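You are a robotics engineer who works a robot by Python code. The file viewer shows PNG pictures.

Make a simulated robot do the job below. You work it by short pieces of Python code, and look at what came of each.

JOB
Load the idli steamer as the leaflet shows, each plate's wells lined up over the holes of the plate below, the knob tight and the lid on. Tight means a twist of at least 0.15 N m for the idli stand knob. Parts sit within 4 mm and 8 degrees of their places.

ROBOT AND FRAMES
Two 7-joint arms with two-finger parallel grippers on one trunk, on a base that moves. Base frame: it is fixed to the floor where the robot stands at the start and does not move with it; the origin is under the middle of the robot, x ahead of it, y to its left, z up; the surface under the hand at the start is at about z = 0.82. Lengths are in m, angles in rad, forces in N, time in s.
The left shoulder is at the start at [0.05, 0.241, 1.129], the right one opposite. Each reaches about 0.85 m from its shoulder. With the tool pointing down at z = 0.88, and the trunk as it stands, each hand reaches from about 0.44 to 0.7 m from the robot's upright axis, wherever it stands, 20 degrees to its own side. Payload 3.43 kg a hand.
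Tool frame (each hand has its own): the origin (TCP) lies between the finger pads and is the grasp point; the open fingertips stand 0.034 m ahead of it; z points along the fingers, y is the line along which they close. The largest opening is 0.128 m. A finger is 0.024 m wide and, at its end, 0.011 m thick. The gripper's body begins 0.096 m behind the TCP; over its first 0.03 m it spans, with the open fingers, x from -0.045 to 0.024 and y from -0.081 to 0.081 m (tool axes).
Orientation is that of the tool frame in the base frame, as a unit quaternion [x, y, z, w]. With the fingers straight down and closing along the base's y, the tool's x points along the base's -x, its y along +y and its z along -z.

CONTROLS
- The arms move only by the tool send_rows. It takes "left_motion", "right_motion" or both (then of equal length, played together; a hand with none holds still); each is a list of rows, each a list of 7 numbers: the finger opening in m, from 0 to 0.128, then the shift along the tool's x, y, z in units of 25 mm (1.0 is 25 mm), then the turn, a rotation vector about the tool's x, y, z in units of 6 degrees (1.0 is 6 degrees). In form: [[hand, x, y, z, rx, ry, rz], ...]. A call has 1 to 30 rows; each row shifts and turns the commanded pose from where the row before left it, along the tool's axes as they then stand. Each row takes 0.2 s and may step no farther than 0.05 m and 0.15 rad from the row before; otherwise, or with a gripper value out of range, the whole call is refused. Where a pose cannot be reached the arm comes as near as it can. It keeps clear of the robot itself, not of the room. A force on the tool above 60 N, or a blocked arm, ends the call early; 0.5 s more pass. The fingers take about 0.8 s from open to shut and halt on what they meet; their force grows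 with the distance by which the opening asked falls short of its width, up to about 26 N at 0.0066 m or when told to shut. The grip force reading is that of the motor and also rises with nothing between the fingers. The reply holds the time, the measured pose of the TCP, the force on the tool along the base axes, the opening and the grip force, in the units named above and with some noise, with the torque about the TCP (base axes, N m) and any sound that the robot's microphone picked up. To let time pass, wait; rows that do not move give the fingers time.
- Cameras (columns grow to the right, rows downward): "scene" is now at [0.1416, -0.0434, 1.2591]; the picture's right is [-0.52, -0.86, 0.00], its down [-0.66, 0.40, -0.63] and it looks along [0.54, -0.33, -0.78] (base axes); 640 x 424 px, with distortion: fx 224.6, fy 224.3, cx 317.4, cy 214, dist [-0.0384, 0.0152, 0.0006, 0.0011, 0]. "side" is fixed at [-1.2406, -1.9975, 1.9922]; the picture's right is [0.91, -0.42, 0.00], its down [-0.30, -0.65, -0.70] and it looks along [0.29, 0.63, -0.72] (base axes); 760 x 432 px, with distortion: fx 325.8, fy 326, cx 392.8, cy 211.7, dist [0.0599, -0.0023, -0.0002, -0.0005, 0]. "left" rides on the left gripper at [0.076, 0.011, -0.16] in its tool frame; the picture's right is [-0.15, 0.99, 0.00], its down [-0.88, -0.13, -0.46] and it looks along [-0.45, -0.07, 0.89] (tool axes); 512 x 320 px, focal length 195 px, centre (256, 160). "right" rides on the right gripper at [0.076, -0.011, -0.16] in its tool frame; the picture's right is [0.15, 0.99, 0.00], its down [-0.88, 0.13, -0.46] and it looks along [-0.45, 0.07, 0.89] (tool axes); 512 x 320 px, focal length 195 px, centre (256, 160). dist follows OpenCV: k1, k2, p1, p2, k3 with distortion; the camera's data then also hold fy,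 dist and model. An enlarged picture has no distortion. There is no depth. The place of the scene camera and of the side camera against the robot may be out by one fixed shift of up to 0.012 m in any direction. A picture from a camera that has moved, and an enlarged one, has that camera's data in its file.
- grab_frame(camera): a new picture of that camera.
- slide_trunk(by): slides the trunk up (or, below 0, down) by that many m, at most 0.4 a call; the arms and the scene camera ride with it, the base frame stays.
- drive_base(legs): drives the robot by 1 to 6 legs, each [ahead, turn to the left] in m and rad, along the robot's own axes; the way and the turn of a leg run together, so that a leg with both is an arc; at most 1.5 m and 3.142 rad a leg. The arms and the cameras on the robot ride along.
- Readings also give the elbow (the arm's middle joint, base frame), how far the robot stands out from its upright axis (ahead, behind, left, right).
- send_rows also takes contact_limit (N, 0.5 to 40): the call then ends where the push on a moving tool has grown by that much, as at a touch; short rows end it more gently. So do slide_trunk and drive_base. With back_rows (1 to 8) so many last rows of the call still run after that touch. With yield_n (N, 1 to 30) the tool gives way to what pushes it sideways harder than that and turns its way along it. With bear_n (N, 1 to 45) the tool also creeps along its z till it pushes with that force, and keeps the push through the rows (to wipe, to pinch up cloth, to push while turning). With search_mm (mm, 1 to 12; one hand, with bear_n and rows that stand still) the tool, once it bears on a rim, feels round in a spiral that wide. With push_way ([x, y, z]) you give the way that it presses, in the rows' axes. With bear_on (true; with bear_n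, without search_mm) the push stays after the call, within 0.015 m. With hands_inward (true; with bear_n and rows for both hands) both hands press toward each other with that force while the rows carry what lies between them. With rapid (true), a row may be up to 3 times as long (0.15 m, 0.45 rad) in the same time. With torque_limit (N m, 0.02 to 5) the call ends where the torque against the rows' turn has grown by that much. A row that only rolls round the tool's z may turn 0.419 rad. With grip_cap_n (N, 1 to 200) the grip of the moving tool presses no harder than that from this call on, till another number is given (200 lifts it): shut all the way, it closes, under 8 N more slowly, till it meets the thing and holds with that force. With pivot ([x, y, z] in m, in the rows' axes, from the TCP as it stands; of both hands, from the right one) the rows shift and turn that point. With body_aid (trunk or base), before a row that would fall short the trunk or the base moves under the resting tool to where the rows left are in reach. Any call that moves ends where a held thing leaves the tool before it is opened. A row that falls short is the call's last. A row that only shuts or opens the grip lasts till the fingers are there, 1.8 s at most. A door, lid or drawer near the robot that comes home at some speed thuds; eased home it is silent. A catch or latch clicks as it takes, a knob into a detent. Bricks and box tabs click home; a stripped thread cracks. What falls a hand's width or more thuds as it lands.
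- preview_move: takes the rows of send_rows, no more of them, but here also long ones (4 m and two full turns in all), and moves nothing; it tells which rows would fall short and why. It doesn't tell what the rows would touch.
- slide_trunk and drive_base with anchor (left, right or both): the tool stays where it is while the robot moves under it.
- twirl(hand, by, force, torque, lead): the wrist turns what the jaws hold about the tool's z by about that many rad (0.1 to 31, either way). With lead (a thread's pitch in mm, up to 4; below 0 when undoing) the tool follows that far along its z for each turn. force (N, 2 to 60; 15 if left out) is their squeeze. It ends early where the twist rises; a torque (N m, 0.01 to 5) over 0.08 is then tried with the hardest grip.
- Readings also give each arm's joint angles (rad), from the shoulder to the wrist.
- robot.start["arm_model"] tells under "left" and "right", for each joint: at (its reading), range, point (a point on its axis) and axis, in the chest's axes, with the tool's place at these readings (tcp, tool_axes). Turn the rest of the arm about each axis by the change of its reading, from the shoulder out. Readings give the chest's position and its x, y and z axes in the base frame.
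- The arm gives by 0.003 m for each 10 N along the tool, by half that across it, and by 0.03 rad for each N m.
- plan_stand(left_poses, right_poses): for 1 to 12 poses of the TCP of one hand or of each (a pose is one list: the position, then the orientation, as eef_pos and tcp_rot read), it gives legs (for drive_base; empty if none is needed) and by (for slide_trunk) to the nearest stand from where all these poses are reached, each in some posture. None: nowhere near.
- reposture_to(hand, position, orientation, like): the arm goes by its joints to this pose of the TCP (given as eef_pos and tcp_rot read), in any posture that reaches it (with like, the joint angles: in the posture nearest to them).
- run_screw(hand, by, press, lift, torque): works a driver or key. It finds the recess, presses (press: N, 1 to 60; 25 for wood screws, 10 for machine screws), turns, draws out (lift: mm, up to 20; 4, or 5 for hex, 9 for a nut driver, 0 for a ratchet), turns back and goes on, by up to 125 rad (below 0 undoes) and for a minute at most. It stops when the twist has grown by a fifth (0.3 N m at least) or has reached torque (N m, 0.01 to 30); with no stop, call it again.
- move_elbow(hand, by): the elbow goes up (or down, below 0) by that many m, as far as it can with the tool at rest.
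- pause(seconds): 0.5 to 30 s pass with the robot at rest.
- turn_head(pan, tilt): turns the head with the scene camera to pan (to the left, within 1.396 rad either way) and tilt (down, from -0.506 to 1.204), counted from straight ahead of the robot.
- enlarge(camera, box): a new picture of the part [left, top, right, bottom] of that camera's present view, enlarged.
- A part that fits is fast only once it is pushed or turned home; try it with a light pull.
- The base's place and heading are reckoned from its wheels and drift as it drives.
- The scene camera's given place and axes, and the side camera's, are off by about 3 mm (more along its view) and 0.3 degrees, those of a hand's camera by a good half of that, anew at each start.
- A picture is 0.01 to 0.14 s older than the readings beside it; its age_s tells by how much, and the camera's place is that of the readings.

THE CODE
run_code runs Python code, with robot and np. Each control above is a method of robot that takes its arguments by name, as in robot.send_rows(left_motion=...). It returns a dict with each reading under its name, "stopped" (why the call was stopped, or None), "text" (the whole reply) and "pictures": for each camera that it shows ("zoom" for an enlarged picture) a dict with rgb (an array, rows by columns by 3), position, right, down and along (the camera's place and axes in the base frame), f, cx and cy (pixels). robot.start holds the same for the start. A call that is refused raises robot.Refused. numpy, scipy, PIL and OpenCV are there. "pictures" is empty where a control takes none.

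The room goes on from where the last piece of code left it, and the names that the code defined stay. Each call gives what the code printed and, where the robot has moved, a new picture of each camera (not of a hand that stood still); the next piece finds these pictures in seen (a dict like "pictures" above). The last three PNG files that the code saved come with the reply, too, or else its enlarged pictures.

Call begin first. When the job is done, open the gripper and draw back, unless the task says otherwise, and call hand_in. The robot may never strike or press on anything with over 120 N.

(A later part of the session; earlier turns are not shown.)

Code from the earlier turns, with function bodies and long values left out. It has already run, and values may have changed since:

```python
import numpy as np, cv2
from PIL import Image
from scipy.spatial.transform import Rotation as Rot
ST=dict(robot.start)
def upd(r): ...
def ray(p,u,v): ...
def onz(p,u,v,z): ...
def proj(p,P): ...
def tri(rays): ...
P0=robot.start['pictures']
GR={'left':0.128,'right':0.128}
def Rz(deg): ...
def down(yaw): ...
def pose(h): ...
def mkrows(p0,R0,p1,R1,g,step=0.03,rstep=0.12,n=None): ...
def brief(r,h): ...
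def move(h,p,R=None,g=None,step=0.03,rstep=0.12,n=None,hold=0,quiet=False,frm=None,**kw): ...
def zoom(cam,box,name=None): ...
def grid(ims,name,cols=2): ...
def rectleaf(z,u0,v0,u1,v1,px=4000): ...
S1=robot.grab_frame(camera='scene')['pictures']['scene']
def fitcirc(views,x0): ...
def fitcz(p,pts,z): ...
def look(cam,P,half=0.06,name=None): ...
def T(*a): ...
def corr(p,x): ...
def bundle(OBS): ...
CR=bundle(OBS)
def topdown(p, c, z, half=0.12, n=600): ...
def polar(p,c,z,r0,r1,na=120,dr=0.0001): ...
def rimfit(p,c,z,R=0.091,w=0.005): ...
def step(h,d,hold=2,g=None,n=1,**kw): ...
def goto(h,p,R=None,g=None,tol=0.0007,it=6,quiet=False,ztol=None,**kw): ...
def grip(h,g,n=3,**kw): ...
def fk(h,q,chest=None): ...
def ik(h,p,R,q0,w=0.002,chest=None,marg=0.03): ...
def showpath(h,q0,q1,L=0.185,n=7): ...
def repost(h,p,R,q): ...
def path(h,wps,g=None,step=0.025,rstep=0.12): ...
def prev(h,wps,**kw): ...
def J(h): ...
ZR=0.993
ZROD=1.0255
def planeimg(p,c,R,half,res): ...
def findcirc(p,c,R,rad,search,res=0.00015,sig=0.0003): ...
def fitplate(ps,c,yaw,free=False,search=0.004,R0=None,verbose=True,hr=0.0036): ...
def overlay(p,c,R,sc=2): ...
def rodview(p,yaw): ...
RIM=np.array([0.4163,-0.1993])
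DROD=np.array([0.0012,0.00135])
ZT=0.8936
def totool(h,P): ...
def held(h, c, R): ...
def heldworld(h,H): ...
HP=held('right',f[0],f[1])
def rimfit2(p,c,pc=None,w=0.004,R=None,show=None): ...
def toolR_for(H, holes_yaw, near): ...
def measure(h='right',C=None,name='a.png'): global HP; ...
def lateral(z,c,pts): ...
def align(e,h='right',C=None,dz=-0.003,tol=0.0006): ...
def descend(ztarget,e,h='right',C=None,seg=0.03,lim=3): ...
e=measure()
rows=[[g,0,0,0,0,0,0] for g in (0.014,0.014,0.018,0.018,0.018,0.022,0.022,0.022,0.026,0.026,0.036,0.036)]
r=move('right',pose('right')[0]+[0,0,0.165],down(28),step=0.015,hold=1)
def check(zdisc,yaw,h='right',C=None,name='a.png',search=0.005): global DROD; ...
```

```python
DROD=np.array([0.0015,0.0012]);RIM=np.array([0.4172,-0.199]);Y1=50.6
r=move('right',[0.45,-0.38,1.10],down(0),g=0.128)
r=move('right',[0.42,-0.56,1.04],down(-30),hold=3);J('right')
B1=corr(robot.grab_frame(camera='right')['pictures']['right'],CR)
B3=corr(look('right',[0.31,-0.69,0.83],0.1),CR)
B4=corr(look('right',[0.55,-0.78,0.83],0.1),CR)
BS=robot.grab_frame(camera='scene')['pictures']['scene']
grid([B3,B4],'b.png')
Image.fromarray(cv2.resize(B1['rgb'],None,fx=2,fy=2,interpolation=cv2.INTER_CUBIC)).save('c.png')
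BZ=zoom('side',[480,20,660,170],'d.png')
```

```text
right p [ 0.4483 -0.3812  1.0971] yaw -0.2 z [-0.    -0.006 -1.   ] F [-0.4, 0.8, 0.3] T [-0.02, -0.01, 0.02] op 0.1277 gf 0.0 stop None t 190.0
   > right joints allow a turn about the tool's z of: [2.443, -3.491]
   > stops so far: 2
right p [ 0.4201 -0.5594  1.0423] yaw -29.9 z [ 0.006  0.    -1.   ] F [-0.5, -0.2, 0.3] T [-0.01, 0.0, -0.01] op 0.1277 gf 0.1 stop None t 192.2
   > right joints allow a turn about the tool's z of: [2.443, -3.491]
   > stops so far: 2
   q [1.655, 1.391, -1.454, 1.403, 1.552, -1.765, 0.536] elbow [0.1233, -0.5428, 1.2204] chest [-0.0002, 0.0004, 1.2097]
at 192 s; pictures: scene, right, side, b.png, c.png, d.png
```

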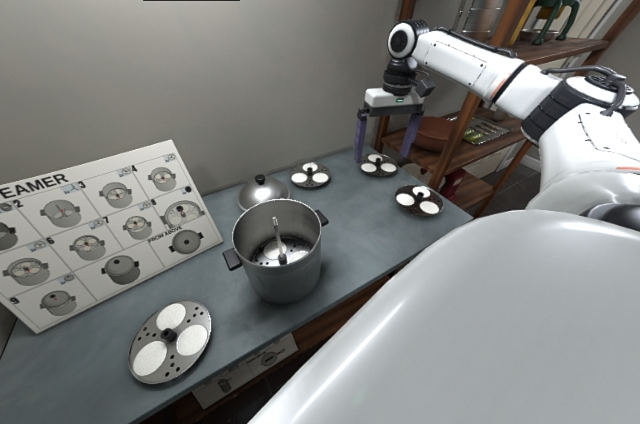

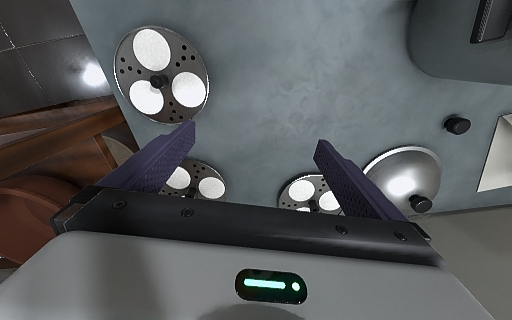

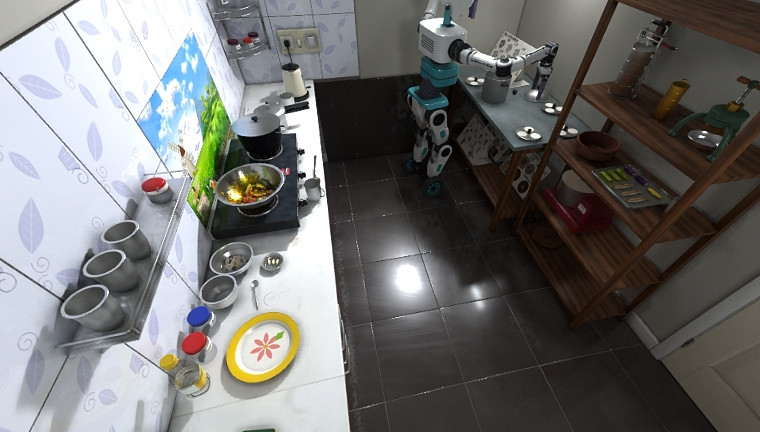

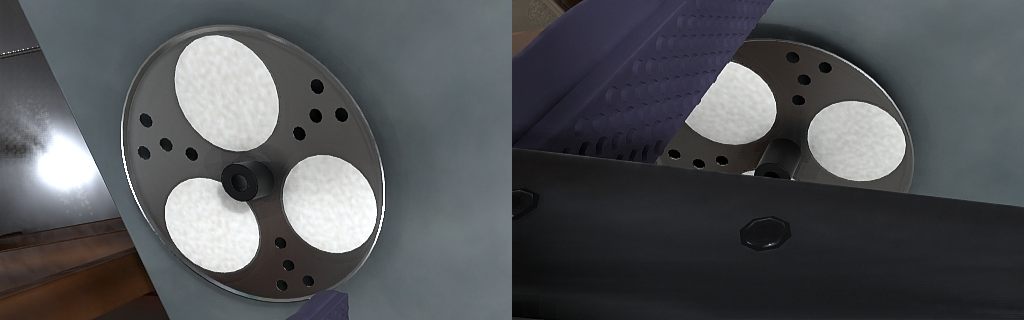

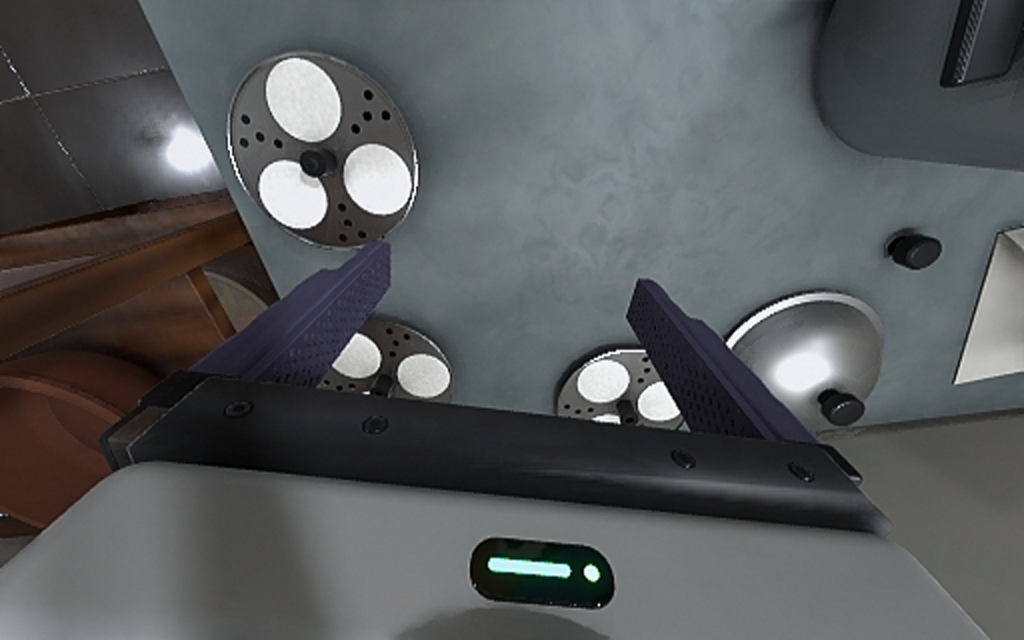

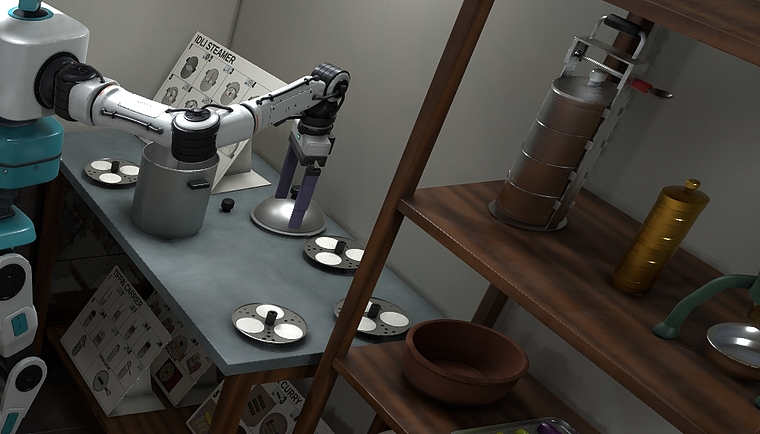

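```python
def vline(obs):
    A=[];b=[]
    for p,u,v in obs:
        o,d=ray(p,u,v);n=np.array([-d[1],d[0]]);n/=np.linalg.norm(n);A.append(n);b.append(n@o[:2])
    x=np.linalg.lstsq(np.array(A),np.array(b),rcond=None)[0];print(x.round(3),(np.array(A)@x-b).round(3));return x
post=vline([(B1,50,146),(S1,472,100),(BZ,372,270),(P0['right'],40,66)])
print('table edge',onz(B1,70,0,0.82),onz(B1,135,145,0.82))
def guess(p,u,v,hu,hv,z=0.832):
    c=onz(p,u,v,z+0.0245);c[2]=z;h=onz(p,hu,hv,z)-c;return c,np.degrees(np.arctan2(h[1],h[0]))
c,y=guess(B3,240,182,316,116);f3=fitplate(B3,c,y,search=0.005)
c,y=guess(B4,260,176,292,80);f4=fitplate(B4,c,y,search=0.005)
c,y=guess(B1,314,209,324,185);print(c,y)
print('lid knob',onz(B1,422,204,0.89),'knob',onz(B1,462,125,0.843))
```

```text
[ 0.338 -0.871] [-0.003  0.004 -0.001 -0.001]
table edge [ 0.16628832 -0.76794062  0.82      ] [ 0.40343182 -0.82895162  0.82      ]
plate c [ 0.3185 -0.6962  0.832 ] holes yaw 107.7 n [0. 0. 1.] inl 12 / 12 med 0.03 mm
plate c [ 0.5458 -0.769   0.832 ] holes yaw 137.5 n [0. 0. 1.] inl 7 / 7 med 0.17 mm
[ 0.68132455 -0.52101451  0.832     ] 133.5095601490201
lid knob [ 0.71837342 -0.31424624  0.89      ] knob [ 0.5972537  -0.20917381  0.843     ]
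at 192 s; pictures: none, as the robot has not moved
```

```python
Image.fromarray(np.concatenate([cv2.resize(P0['left']['rgb'][:70,150:400],None,fx=4,fy=4,interpolation=cv2.INTER_CUBIC),cv2.resize(P0['right']['rgb'][:70,262:512],None,fx=4,fy=4,interpolation=cv2.INTER_CUBIC)],0)).save('a.png')
ZB=zoom('side',[380,20,540,210],'b.png')
Q=lambda p,y:[*map(float,p),*map(float,down(y).as_quat())]
for ps in ([Q([0.546,-0.769,0.88],-30),Q([0.417,-0.198,1.11],0)],[Q([0.681,-0.521,0.88],-20),Q([0.417,-0.198,1.11],0)],[Q([0.681,-0.521,0.88],-20),Q([0.546,-0.769,0.88],-30),Q([0.69,-0.32,0.91],-10),Q([0.417,-0.198,1.11],0),Q([0.417,-0.198,0.95],0)]):
    print(robot.plan_stand(right_poses=ps)['text'])
```

```text
legs: [[0.0, -1.571], [0.3, 0.0], [0.0, 2.094]]
by: 0.0
legs: [[0.0, -0.785], [0.1061, 0.0], [0.0, 1.309]]
by: -0.1
legs: [[0.0, -1.571], [0.375, 0.0], [0.0, 2.618]]
by: 0.0
at 192 s; pictures: scene, side, a.png, b.png
```

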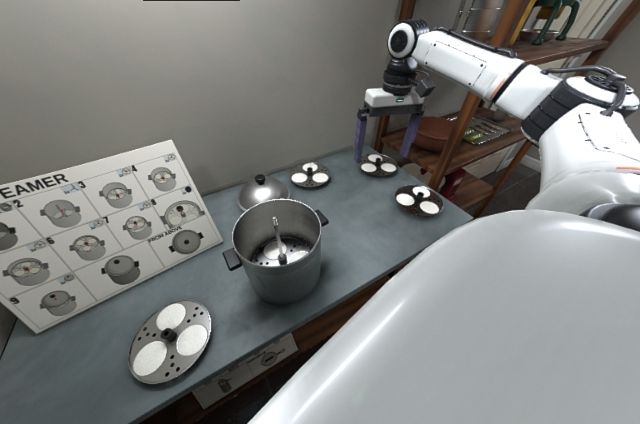

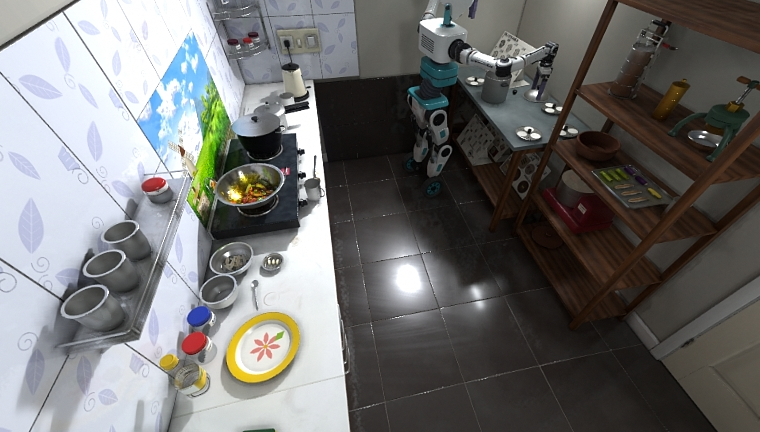

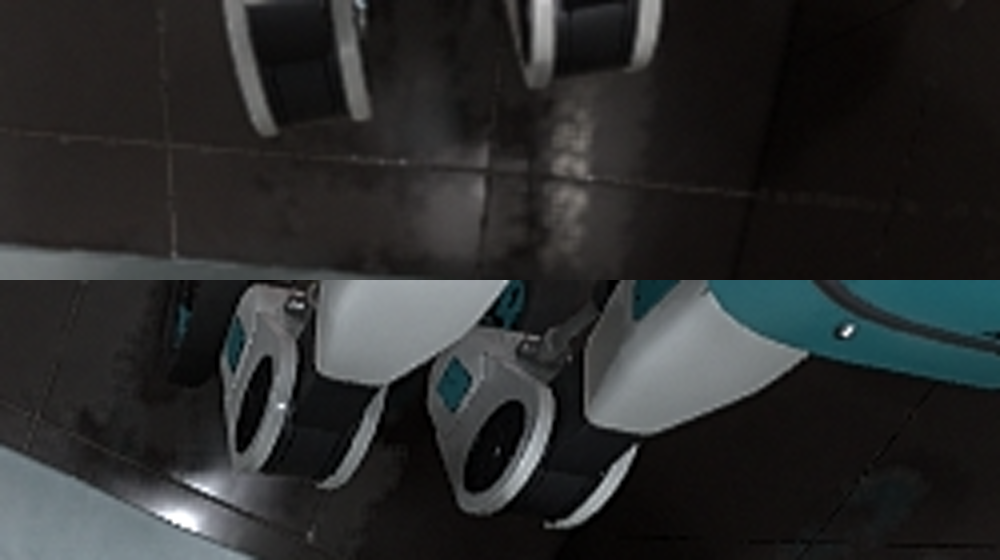

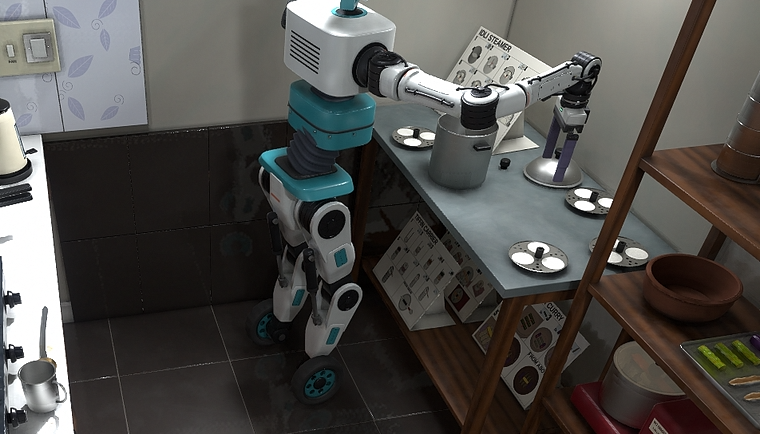

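```python
print(tri([ray(P0['left'],297.5,19),ray(P0['right'],392,60)]),tri([ray(P0['left'],230,32),ray(P0['right'],334.5,49.5)]))
def approach(h,c,yaw,Rg,depth=0.015,C=None,zhover=0.94):
    C=CR if C is None else C
    off=lambda c:np.array([c[0],c[1],ZT-0.034-depth])-Rg.apply([0,0,0.034])
    r=move(h,off(c)+[0,0,zhover-(ZT-depth)],Rg,g=0.044,step=0.02,hold=2);J(h)
    if r['stopped']: return None
    z=corr(look(h,c,0.1),C); f=fitplate(z,c,yaw,free=True,search=0.005)
    Image.fromarray(overlay(z,f[0],f[1])).save('a.png')
    if np.linalg.norm(f[0]-c)>0.008: print('far off');return None
    c=f[0]
    r=goto(h,off(c),Rg,step=0.008,contact_limit=4,tol=0.001,ztol=0.0015);J(h)
    z=corr(look(h,c,0.1),C); f=fitplate(z,c,f[2],free=True); print('in tool',totool(h,f[0]).round(4))
    Image.fromarray(overlay(z,f[0],f[1])).save('a.png')
    return None if r['stopped'] else f
prev('right',[([0.3185,-0.696,0.94],down(-30)),([0.3185,-0.696,0.878],down(-30))])
r=move('right',[0.38,-0.62,0.97],down(-30),g=0.044);J('right')
f=approach('right',f3[0],f3[2],down(-30))
```

```text
(array([0.18209716, 0.13379243, 0.40842598]), [np.float64(0.0023306968730064915), np.float64(0.0023306968730064655)]) (array([ 0.18199787, -0.12268537,  0.402364  ]), [np.float64(0.004630511854819874), np.float64(0.004630511854819849)])
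preview 7 every row is in reach
right p [ 0.3823 -0.6206  0.9699] yaw -29.8 z [-0.001  0.002 -1.   ] F [-0.4, -0.8, 1.2] T [0.02, -0.01, 0.0] op 0.0437 gf 0.0 stop None t 193.6
   > right joints allow a turn about the tool's z of: [2.618, -3.316]
   > stops so far: 2
   q [1.506, 1.503, -1.511, 1.326, 1.571, -1.569, 0.344] elbow [0.0891, -0.5475, 1.209] chest [-0.0002, 0.0005, 1.2097]
right p [ 0.3178 -0.6976  0.9422] yaw -30.3 z [-0.003  0.003 -1.   ] F [-0.3, 0.1, 0.6] T [-0.02, 0.02, -0.01] op 0.0437 gf 0.0 stop None t 195.3
   > right joints allow a turn about the tool's z of: [2.793, -2.967]
   > stops so far: 2
   q [1.421, 1.611, -1.543, 1.169, 1.627, -1.464, 0.08] elbow [0.0568, -0.5522, 1.209] chest [-0.0002, 0.0005, 1.2097]
plate c [ 0.3197 -0.6959  0.8322] holes yaw 107.7 n [ 0.002 -0.002  1.   ] inl 12 / 12 med 0.04 mm
right p [ 0.3201 -0.697   0.8801] yaw -30.0 z [-0.001  0.002 -1.   ] F [-0.3, 0.4, 0.2] T [0.02, -0.03, 0.02] op 0.0437 gf 0.2 stop None t 204.1
   > right joints allow a turn about the tool's z of: [2.793, -2.967]
   > stops so far: 2
   elbow [0.0715, -0.549, 1.2006] err [ 0.4 -1.1  1.5]
   q [1.293, 1.559, -1.632, 1.114, 1.723, -1.267, 0.058] elbow [0.0715, -0.549, 1.2006] chest [-0.0004, 0.0005, 1.2097]
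plate c [ 0.3213 -0.6966  0.8334] holes yaw 107.6 n [ 0.002 -0.005  1.   ] inl 12 / 12 med 0.03 mm
in tool [-0.001   0.0009  0.0467]
at 204 s; pictures: scene, right, side, a.png
```

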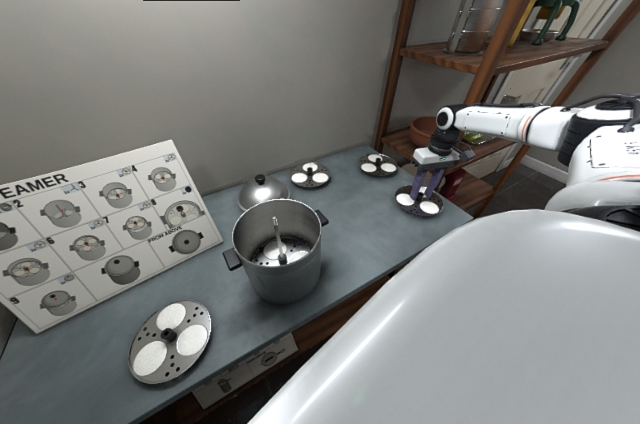

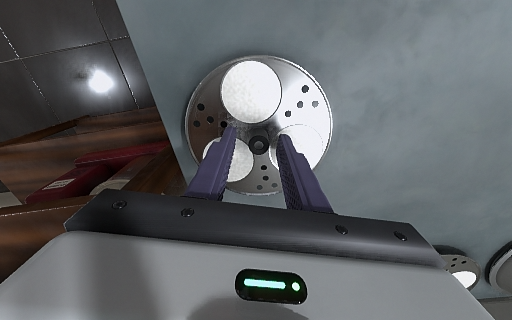

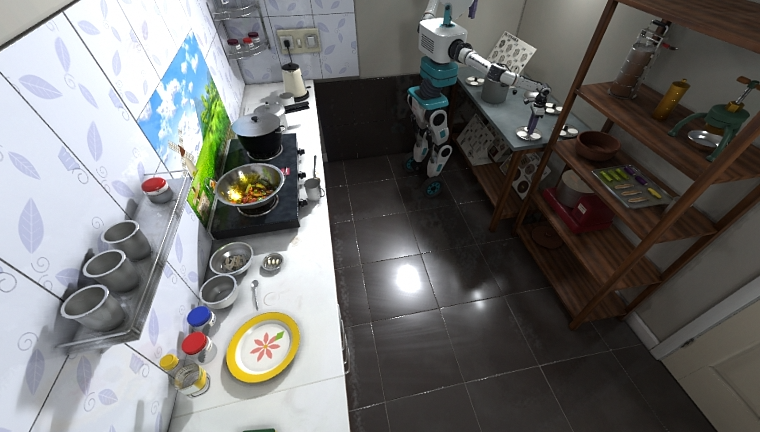

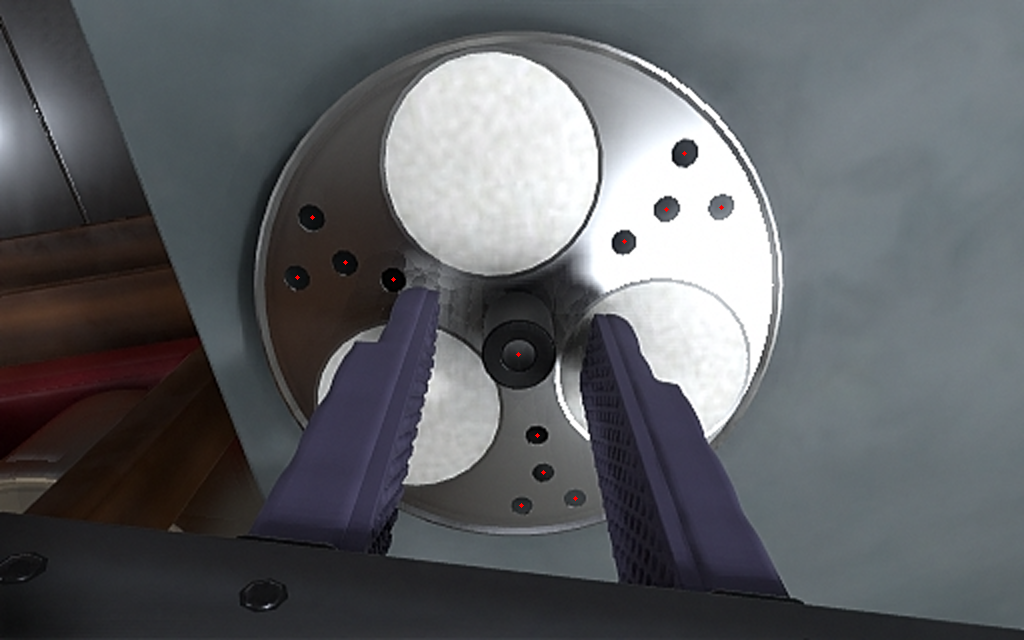

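```python
def pick(h,f,C=None):
    global HP
    C=CR if C is None else C
    grip(h,0.028,2); grip(h,0.0,4)
    p0=pose(h)[0]
    r=move(h,p0+[0,0,0.03],step=0.006,hold=3)
    c=f[0]+pose(h)[0]-p0
    z=corr(look(h,c,0.1),C); f=fitplate(z,c,f[2],free=True,search=0.007); HP=held(h,f[0],f[1]); print('in tool',HP[0].round(4),HP[1].apply([0,0,1]).round(3))
    Image.fromarray(overlay(z,f[0],f[1])).save('a.png'); return f
def over(h,holes,near,wps,C=None):
    Rt=toolR_for(HP,holes,near); tp=np.r_[RIM+DROD,1.06]-Rt.apply(HP[0])
    if not prev(h,wps+[(tp,Rt),(tp-[0,0,0.1],Rt)]): return None
    for w_ in wps:
        r=move(h,*w_,step=0.02);J(h)
        if r['stopped'] or np.linalg.norm(pose(h)[0]-w_[0])>0.008: return None
    r=move(h,tp,Rt,step=0.02,hold=2);J(h)
    if r['stopped']: return None
    e=measure(h,C)
    Rt=toolR_for(HP,holes,near); tp=np.r_[RIM+DROD,1.041]-Rt.apply(HP[0])
    r=goto(h,tp,Rt,step=0.006,tol=0.001,contact_limit=3); return measure(h,C)
f=pick('right',f)
Y2=-9.7
e=over('right',Y2,-28,[([0.38,-0.62,0.94],down(-30)),([0.47,-0.48,0.99],down(-30)),([0.47,-0.42,1.115],down(-30))])
```

```text
right p [ 0.3202 -0.6973  0.8792] yaw -30.0 z [-0.001  0.002 -1.   ] F [-0.3, 0.3, 0.1] T [-0.03, -0.03, -0.02] op 0.0275 gf 0.0 stop None t 205.0
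   > right joints allow a turn about the tool's z of: [2.793, -2.967]
   > stops so far: 2
right p [ 0.3203 -0.6972  0.8792] yaw -30.1 z [-0.001  0.002 -1.   ] F [0.9, -0.1, -0.6] T [-0.02, 0.04, -0.06] op 0.0191 gf 26.0 stop None t 206.4
   > right joints allow a turn about the tool's z of: [2.793, -2.967]
   > stops so far: 2
right p [ 0.3193 -0.6975  0.9099] yaw -29.9 z [-0.002  0.001 -1.   ] F [0.0, 0.4, -1.7] T [0.02, 0.01, -0.03] op 0.0191 gf 26.2 stop None t 208.3
   > right joints allow a turn about the tool's z of: [2.793, -2.967]
   > stops so far: 2
plate c [ 0.3201 -0.6992  0.8632] holes yaw 111.1 n [ 0.028 -0.022  0.999] inl 7 / 7 med 0.10 mm
in tool [-0.0016 -0.0011  0.0467] [-0.033 -0.006 -0.999]
preview 21 every row is in reach
right p [ 0.3811 -0.6185  0.9406] yaw -30.1 z [-0.004  0.001 -1.   ] F [-0.5, -0.4, -2.4] T [-0.02, 0.01, 0.0] op 0.0191 gf 25.9 stop None t 209.9
   > right joints allow a turn about the tool's z of: [2.618, -3.316]
   > stops so far: 2
   q [1.381, 1.503, -1.475, 1.333, 1.58, -1.478, 0.354] elbow [0.0919, -0.5495, 1.2027] chest [-0.0001, 0.0003, 1.2097]
right p [ 0.4687 -0.4796  0.9889] yaw -30.0 z [ 0.  0. -1.] F [-0.1, -0.6, -1.4] T [-0.01, 0.01, 0.0] op 0.0191 gf 26.2 stop None t 212.2
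   > right joints allow a turn about the tool's z of: [2.269, -3.665]
   > stops so far: 2
   q [1.456, 1.227, -1.372, 1.454, 1.522, -1.658, 0.745] elbow [0.1706, -0.5236, 1.2003] chest [-0.0001, 0.0003, 1.2097]
right p [ 0.4699 -0.4211  1.1141] yaw -30.0 z [ 0.  0. -1.] F [-0.2, 0.0, -3.0] T [-0.01, 0.01, 0.01] op 0.0191 gf 26.3 stop None t 214.0
   > right joints allow a turn about the tool's z of: [2.094, -3.84]
   > stops so far: 2
   q [1.682, 1.096, -1.278, 1.477, 1.587, -1.965, 0.916] elbow [0.2073, -0.5075, 1.2387] chest [0.0004, -0.0003, 1.2124]
right p [ 0.4191 -0.195   1.1074] yaw -30.7 z [ 0.027 -0.022 -0.999] F [1.0, 0.6, -2.2] T [-0.02, 0.01, 0.02] op 0.0191 gf 26.0 stop None t 217.1
   > right joints allow a turn about the tool's z of: [1.396, -4.712]
   > stops so far: 2
   q [1.824, 0.784, -1.443, 1.883, 1.81, -1.812, 1.67] elbow [0.2769, -0.4467, 1.2683] chest [-0.0, -0.0003, 1.2081]
plate c [ 0.4217 -0.1957  1.0617] holes yaw 110.3 n [-0.026  0.02   0.999] inl 8 / 8 med 0.12 mm
rim [ 0.4174 -0.1991] 48 63 bore [ 0.4218 -0.1958  1.0567] needed shift mm [-2.86 -2.14] TCP [ 0.4191 -0.195   1.1074]
right p [ 0.4165 -0.1986  1.087 ] yaw -30.9 z [-0.002 -0.006 -1.   ] F [0.4, -0.1, -1.6] T [0.01, 0.0, 0.01] op 0.0191 gf 26.0 stop None t 221.1
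   > right joints allow a turn about the tool's z of: [1.396, -4.712]
   > stops so far: 2
   elbow [0.2728, -0.4525, 1.2563] err [-0.8 -0.6  0.3]
plate c [ 0.4174 -0.1987  1.04  ] holes yaw 110.1 n [0.005 0.015 1.   ] inl 8 / 8 med 0.07 mm
rim [ 0.4173 -0.1987] 25 42 bore [ 0.4174 -0.1988  1.035 ] needed shift mm [1.39 1.28] TCP [ 0.4165 -0.1986  1.087 ]
at 221 s; pictures: scene, right, side, a.png
```

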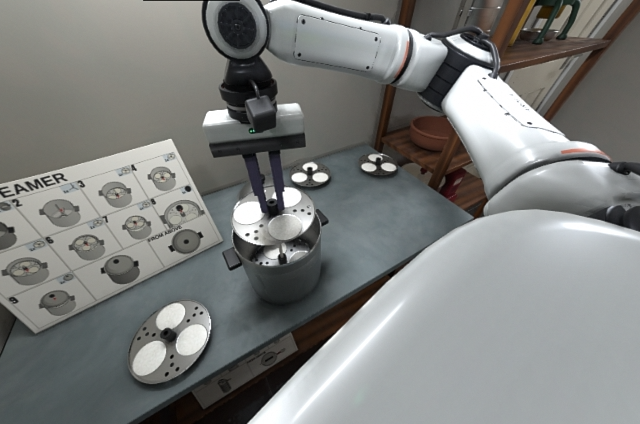

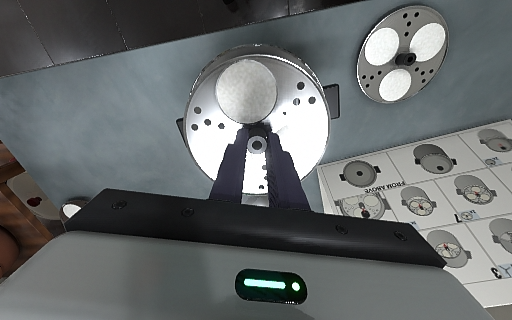

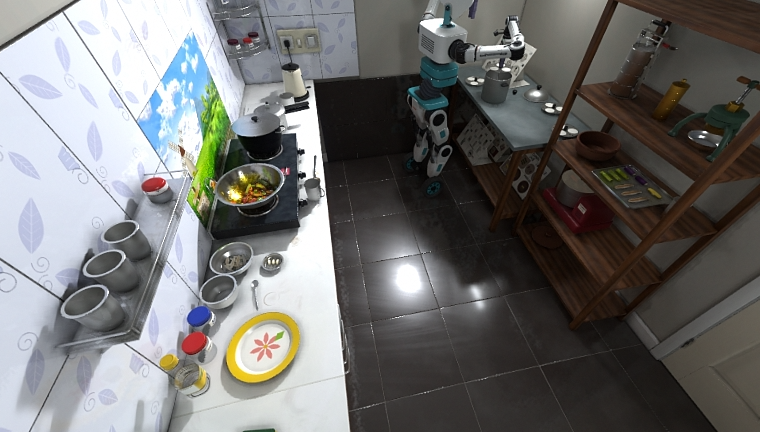

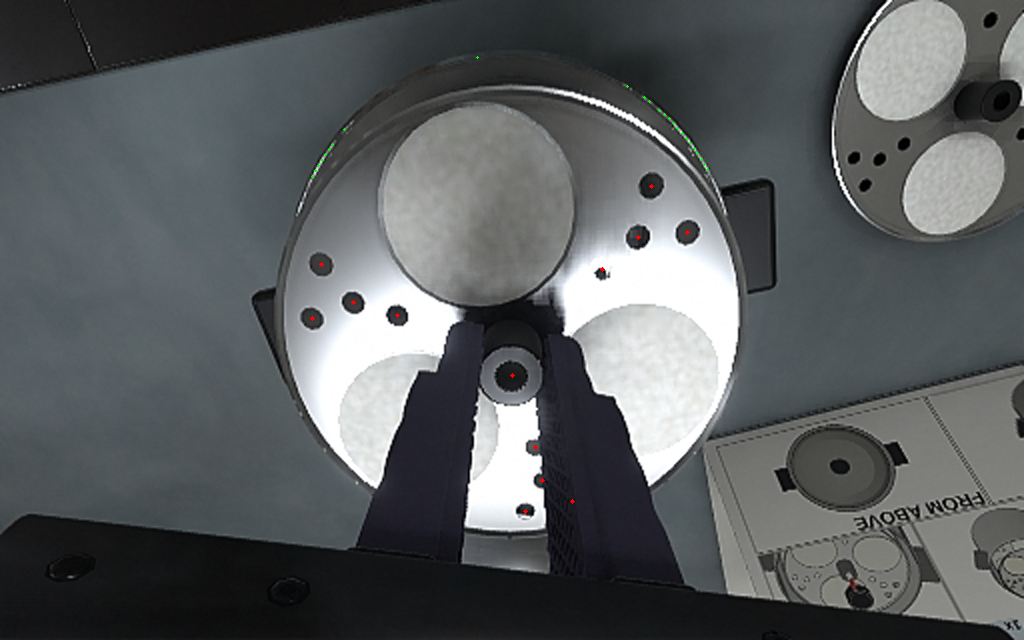

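```python
def thread(e,h='right',C=None):
    e=align(e,h,C,dz=0.0)
    if np.linalg.norm(e)>0.001: print('not aligned'); return None
    zb=heldworld(h,HP)[0][2]-0.005
    r=step(h,[e[0],e[1],1.008-zb],n=18,hold=0,contact_limit=2.5); brief(r,h)
    upd(robot.pause(seconds=0.5)); e=measure(h,C)
    return None if r['stopped'] else e
e=thread(e)
if e is not None:
    e,r=descend(0.889+0.047+0.008,e)
```

```text
plate c [ 0.4174 -0.199   1.0412] holes yaw 110.2 n [0.003 0.009 1.   ] inl 8 / 8 med 0.04 mm
rim [ 0.4163 -0.1997] 25 45 bore [ 0.4174 -0.199   1.0362] needed shift mm [0.4  0.57] TCP [ 0.4174 -0.1978  1.0864]
plate c [ 0.4173 -0.1989  1.0412] holes yaw 110.1 n [0.008 0.021 1.   ] inl 8 / 8 med 0.04 mm
rim [ 0.4163 -0.1997] 29 43 bore [ 0.4173 -0.199   1.0362] needed shift mm [0.53 0.53] TCP [ 0.4174 -0.1979  1.0863]
plate c [ 0.4187 -0.1971  1.0419] holes yaw 110.3 n [0.004 0.006 1.   ] inl 8 / 8 med 0.06 mm
rim [ 0.4162 -0.1988] 29 46 bore [ 0.4187 -0.1971  1.0369] needed shift mm [-0.98 -0.42] TCP [ 0.4177 -0.1965  1.086 ]
plate c [ 0.418  -0.1964  1.0408] holes yaw 110.3 n [0.005 0.019 1.   ] inl 8 / 8 med 0.05 mm
rim [ 0.4162 -0.199 ] 28 47 bore [ 0.418  -0.1965  1.0358] needed shift mm [-0.25 -1.31] TCP [ 0.4171 -0.196   1.0862]
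plate c [ 0.4171 -0.1976  1.0409] holes yaw 110.1 n [0.005 0.016 1.   ] inl 8 / 8 med 0.05 mm
rim [ 0.4165 -0.1989] 25 40 bore [ 0.4171 -0.1977  1.0359] needed shift mm [0.89 0.05] TCP [ 0.4175 -0.1964  1.0859]
right p [ 0.4169 -0.1987  1.0573] yaw -30.9 z [-0.002 -0.006 -1.   ] F [0.2, 1.1, -1.9] T [0.01, -0.02, -0.02] op 0.0191 gf 26.3 stop None t 228.4
   > right joints allow a turn about the tool's z of: [1.396, -4.538]
   > stops so far: 2
plate c [ 0.4178 -0.2007  1.0124] holes yaw 110.1 n [0.008 0.027 1.   ] inl 7 / 7 med 0.06 mm
rim [ 0.4176 -0.2004] 109 125 bore [ 0.4178 -0.2008  1.0074] needed shift mm [1.27 1.62] TCP [ 0.4169 -0.1987  1.0574]
[0.4177, -0.1982, 1.0277] [-0.9, -1.4, -1.6] None
plate c [ 0.4178 -0.199   0.9816] holes yaw 110.1 n [0.008 0.02  1.   ] inl 7 / 7 med 0.05 mm
rim [ 0.4168 -0.2   ] 118 199 bore [ 0.4177 -0.1991  0.9766] needed shift mm [0.58 0.29] TCP [ 0.4177 -0.1982  1.0277]
[0.4198, -0.1976, 0.9979] [-1.1, -0.5, -2.4] None
plate c [ 0.4176 -0.1977  0.9523] holes yaw 110.4 n [0.006 0.004 1.   ] inl 9 / 9 med 0.04 mm
rim [ 0.4158 -0.1994] 124 176 bore [ 0.4176 -0.1977  0.9473] needed shift mm [-0.24 -0.44] TCP [ 0.4198 -0.1976  0.9979]
[0.4172, -0.1959, 0.9671] [0.8, 0.1, -2.0] None
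plate c [ 0.4174 -0.1971  0.9199] holes yaw 110.3 n [0.024 0.003 1.   ] inl 8 / 8 med 0.06 mm
rim [ 0.4172 -0.1989] 120 152 bore [ 0.4173 -0.1971  0.9149] needed shift mm [ 1.36 -0.6 ] TCP [ 0.4172 -0.1959  0.9671]
[0.4192, -0.1965, 0.9444] [-0.8, -0.9, -1.9] None
plate c [ 0.4193 -0.1985  0.899 ] holes yaw 110.4 n [0.008 0.005 1.   ] inl 8 / 8 med 0.05 mm
rim [ 0.4181 -0.1994] 64 113 bore [ 0.4193 -0.1985  0.894 ] needed shift mm [0.3  0.39] TCP [ 0.4192 -0.1965  0.9444]
at 238 s; pictures: scene, right, side, a.png
```

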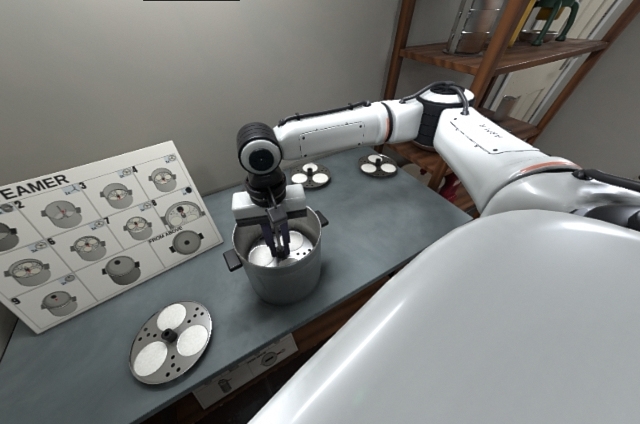

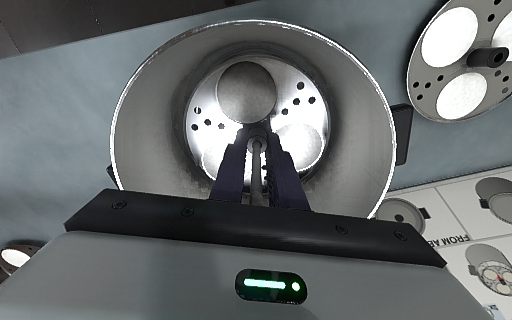

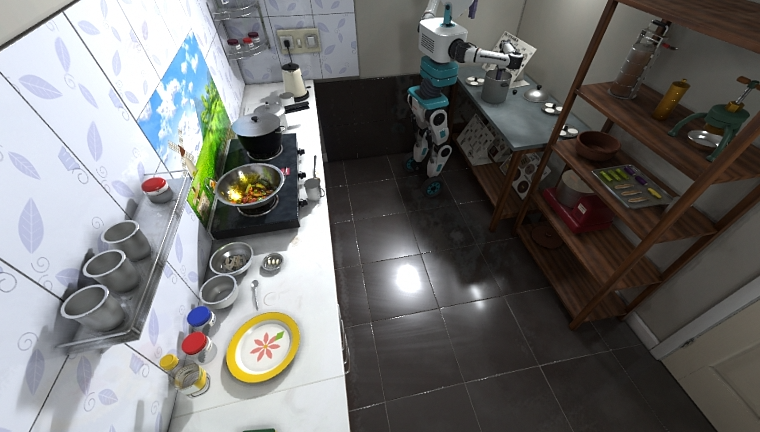

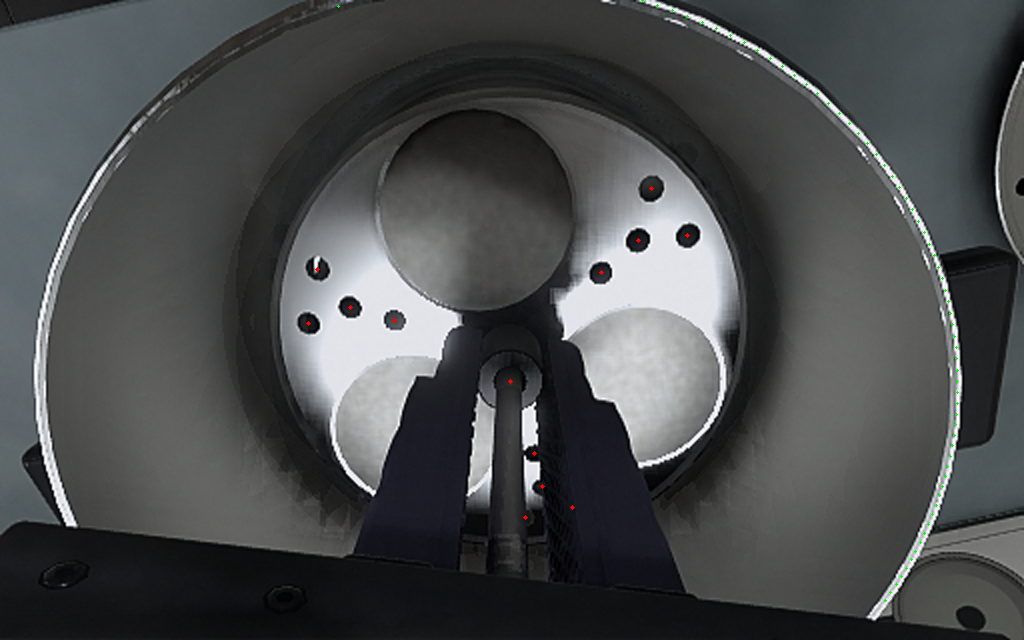

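```python
def seat(h='right',dmax=0.016):
    r=step(h,[0,0,-dmax],n=int(dmax/0.0012),hold=0,contact_limit=3); brief(r,h)
    return r
def release(h='right',up=1.10):
    rows=[[g,0,0,0,0,0,0] for g in (0.016,0.016,0.022,0.022,0.022,0.036,0.036)]
    r=upd(robot.send_rows(**{h+'_motion':rows}));GR[h]=0.036;brief(r,h)
    p=pose(h)[0]; r=move(h,[p[0],p[1],up],step=0.015,hold=1); grip(h,0.11,3)
r=seat(); 
if r['stopped']:
    print('disc z',heldworld('right',HP)[0]); zd=heldworld('right',HP)[0][2]
    release(); f,dr,s=check(zd,Y2,name='b.png')
```

```text
right p [ 0.4177 -0.1975  0.9369] yaw -30.9 z [ 0.    -0.006 -1.   ] F [0.4, 0.0, -1.0] T [0.01, 0.0, -0.01] op 0.0191 gf 26.3 stop stopped in row 10 (right hand): the force on the tool changed by as much as was asked; the commanded pose now lies on the row's line, as far along as the tool got t 240.4
   > right joints allow a turn about the tool's z of: [1.222, -4.538]
   > stops so far: 2
   > stopped in row 10 (right hand): the force on the tool changed by as much as was asked; the commanded pose now lies on the row's line, as far along as the tool got
disc z [ 0.41791261 -0.19954878  0.89151842]
right p [ 0.4177 -0.1975  0.9368] yaw -30.9 z [-0.001 -0.004 -1.   ] F [-0.4, 0.2, 0.4] T [0.0, -0.01, 0.02] op 0.0364 gf 0.0 stop None t 242.6
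   > right joints allow a turn about the tool's z of: [1.222, -4.538]
   > stops so far: 2
right p [ 0.4181 -0.199   1.099 ] yaw -30.7 z [-0.001 -0.004 -1.   ] F [-0.2, 0.0, -0.1] T [-0.01, -0.01, -0.01] op 0.0364 gf 0.1 stop None t 245.3
   > right joints allow a turn about the tool's z of: [1.396, -4.538]
   > stops so far: 2
right p [ 0.4182 -0.199   1.0989] yaw -30.7 z [-0.001 -0.004 -1.   ] F [0.0, 0.2, 0.4] T [-0.01, -0.03, -0.01] op 0.1102 gf 0.2 stop None t 246.9
   > right joints allow a turn about the tool's z of: [1.396, -4.538]
   > stops so far: 2
cam diff [0. 0. 0.]
plate c [ 0.4168 -0.1969  0.8899] holes yaw -9.4 n [0.004 0.002 1.   ] inl 9 / 9 med 0.04 mm
rim [ 0.4153 -0.1992] 207 223 rod-rim [1.1 2.2] score 0.71
plate-rim [1.57 2.3 ]
at 247 s; pictures: scene, right, side
```

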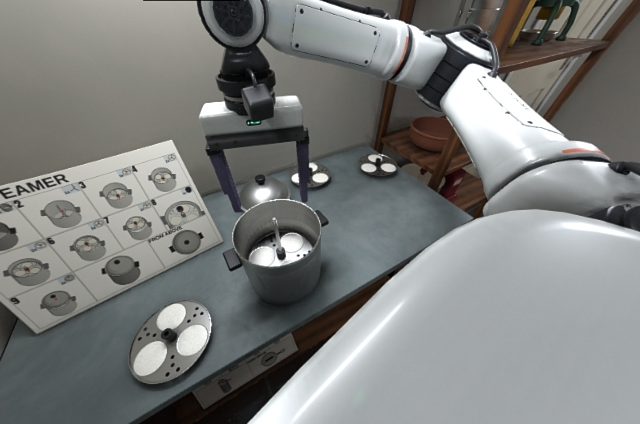

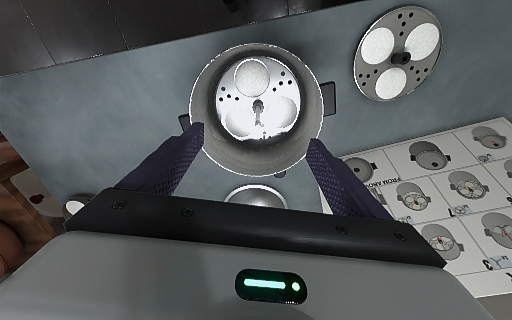

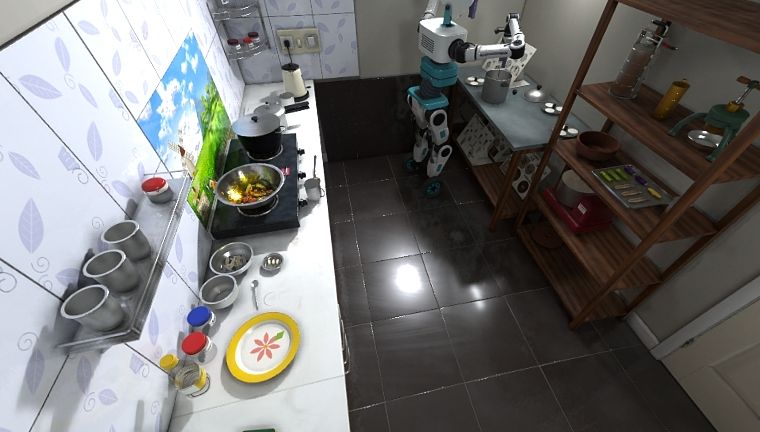

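```python
def rodrim(h='right',C=None,zr=None,name='a.png'):
    C=CR if C is None else C
    zr=zr or ZROD
    a=corr(look(h,[RIM[0],RIM[1],ZR],0.115),C); c,n,m=rimfit2(a,RIM)
    d=corr(look(h,[RIM[0],RIM[1],zr],0.025),C)
    X,s=findcirc(d,np.r_[c+DROD,zr],Rot.identity(),0.0029,0.005,res=0.0001,sig=0.00015)
    im=d['rgb'].copy();cv2.circle(im,tuple(int(round(v)) for v in proj(d,[X])[0]),2,(255,0,0),-1)
    grid([a,im],name)
    print('rim',c.round(4),n,m,'rod',X.round(4),'rod-rim',((X[:2]-c)*1000).round(2),'score %.2f'%s,'TCP',pose(h)[0]); return X[:2]-c,X
DROD=np.array([0.0011,0.0022])
r=move('right',[0.418,-0.197,1.10],down(15),g=0.04,hold=2)
d,X=rodrim()
r=goto('right',[0.4183,-0.1968,1.0],down(15),step=0.01,contact_limit=4)
d,X=rodrim(); print(totool('right',X))
```

```text
right p [ 0.419  -0.1959  1.1006] yaw 15.3 z [ 0.003 -0.004 -1.   ] F [0.4, -0.6, -0.2] T [0.0, 0.0, 0.0] op 0.0402 gf 0.0 stop None t 248.8
   > right joints allow a turn about the tool's z of: [2.094, -3.84]
   > stops so far: 2
rim [ 0.4168 -0.199 ] 169 208 rod [ 0.4179 -0.1968  1.0255] rod-rim [1.1 2.2] score 0.78 TCP [ 0.419  -0.1959  1.1006]
right p [ 0.4176 -0.1968  1.001 ] yaw 14.9 z [ 0.002 -0.002 -1.   ] F [0.6, 0.4, -0.1] T [0.01, 0.03, -0.02] op 0.0402 gf 0.0 stop None t 255.0
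   > right joints allow a turn about the tool's z of: [2.094, -3.84]
   > stops so far: 2
   elbow [0.2707, -0.4602, 1.2104] err [-0.7  0.   1. ]
rim [ 0.4179 -0.1989] 148 171 rod [ 0.4188 -0.1967  1.0255] rod-rim [0.9 2.2] score 0.42 TCP [ 0.4176 -0.1968  1.001 ]
[-0.00125782 -0.00024949 -0.02449737]
at 255 s; pictures: scene, right, side, a.png
```

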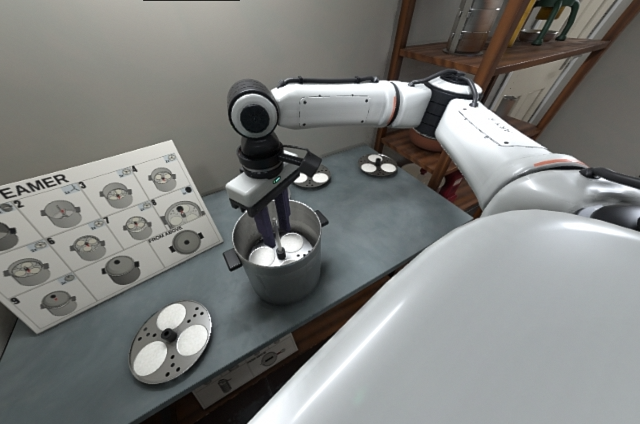

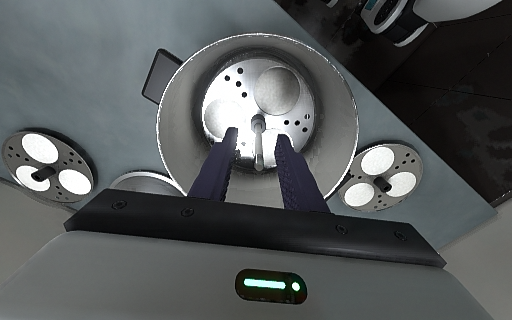

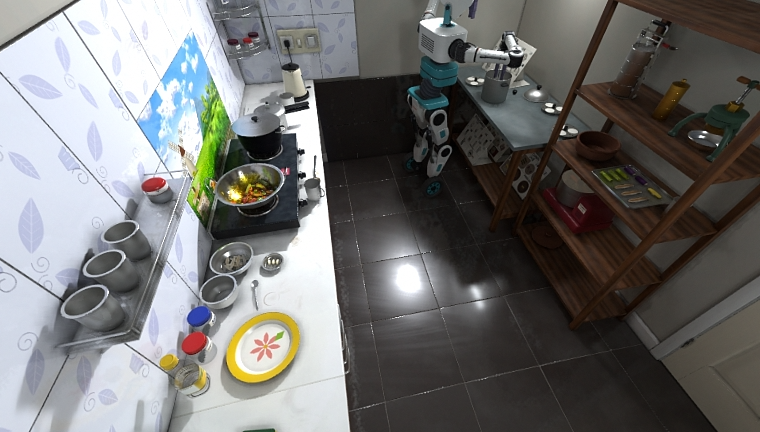

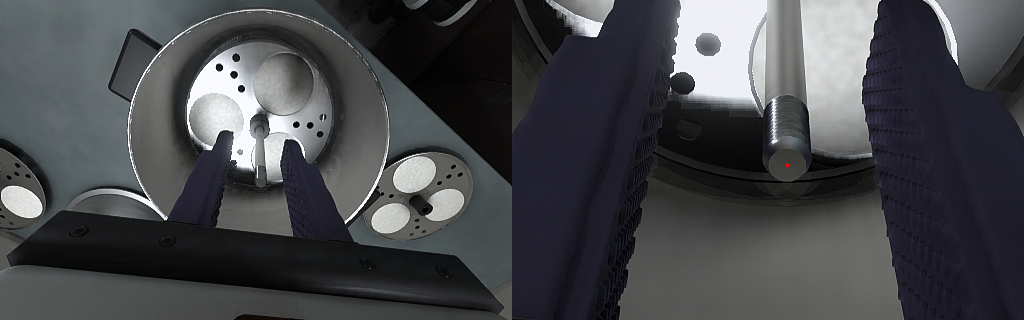

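```python
def platerim(zd,yaw,h='right'):
    a=corr(look(h,[RIM[0],RIM[1],ZR],0.115),CR); c,n,m=rimfit2(a,RIM)
    b=corr(look(h,[RIM[0],RIM[1],zd],0.09),CR); f=fitplate(b,np.r_[c,zd],yaw,free=True,search=0.005)
    d=f[0][:2]-c; print('  plate-rim',(d*1000).round(2),n,m,'TCP',pose(h)[0],ST[h+'_ft_force']); return d,f
d,f=platerim(0.890,Y2)
grip('right',0.016,2);grip('right',0.0,4)
z0=pose('right')[0][2]
d,f=platerim(0.890,Y2)
step('right',[0,0,0.005],n=3,hold=3)
d,f=platerim(0.893,f[2])
for i in range(5):
    if np.linalg.norm(d)<0.0006: break
    step('right',[-0.7*d[0],-0.7*d[1],0],hold=3); d,f=platerim(0.893,f[2])
```

```text
plate c [ 0.4196 -0.1964  0.89  ] holes yaw -9.4 n [ 0.007 -0.     1.   ] inl 9 / 9 med 0.10 mm
  plate-rim [1.72 2.49] 147 172 TCP [ 0.4176 -0.1968  1.001 ] [0.6, 0.4, -0.1]
right p [ 0.4177 -0.1967  1.001 ] yaw 14.9 z [ 0.002 -0.002 -1.   ] F [-0.1, -0.9, 0.0] T [0.03, -0.01, 0.0] op 0.0164 gf 0.1 stop None t 255.9
   > right joints allow a turn about the tool's z of: [2.094, -3.84]
   > stops so far: 2
right p [ 0.4175 -0.1963  1.001 ] yaw 15.1 z [ 0.002  0.    -1.   ] F [-1.0, 2.1, -0.5] T [0.06, 0.05, 0.0] op 0.0072 gf 26.0 stop None t 257.3
   > right joints allow a turn about the tool's z of: [2.094, -3.84]
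   > stops so far: 2
plate c [ 0.4191 -0.1969  0.8904] holes yaw -9.3 n [0.018 0.002 1.   ] inl 7 / 7 med 0.05 mm
  plate-rim [1.78 1.3 ] 133 181 TCP [ 0.4175 -0.1963  1.001 ] [-1.0, 2.1, -0.5]
plate c [ 0.4193 -0.1981  0.8954] holes yaw -9.4 n [0.001 0.01  1.   ] inl 7 / 7 med 0.06 mm
  plate-rim [2.   1.57] 112 188 TCP [ 0.4175 -0.1974  1.0036] [0.2, 0.4, -6.4]
plate c [ 0.4177 -0.1984  0.8929] holes yaw -9.4 n [0.007 0.005 1.   ] inl 8 / 8 med 0.05 mm
  plate-rim [ 0.06 -0.9 ] 160 183 TCP [ 0.4162 -0.1991  1.0029] [-1.0, 0.2, -6.5]
plate c [ 0.4184 -0.1987  0.8944] holes yaw -9.3 n [-0.013 -0.003  1.   ] inl 7 / 7 med 0.05 mm
  plate-rim [0.62 0.02] 103 185 TCP [ 0.4185 -0.1974  1.0034] [0.4, -0.2, -6.1]
plate c [ 0.4183 -0.1988  0.8943] holes yaw -9.3 n [0.009 0.001 1.   ] inl 8 / 8 med 0.05 mm
  plate-rim [ 0.56 -0.04] 109 184 TCP [ 0.4185 -0.1975  1.0034] [-0.5, -0.8, -5.6]
at 261 s; pictures: scene, right, side, 468_zoom.png, 471_zoom.png, 473_zoom.png
```

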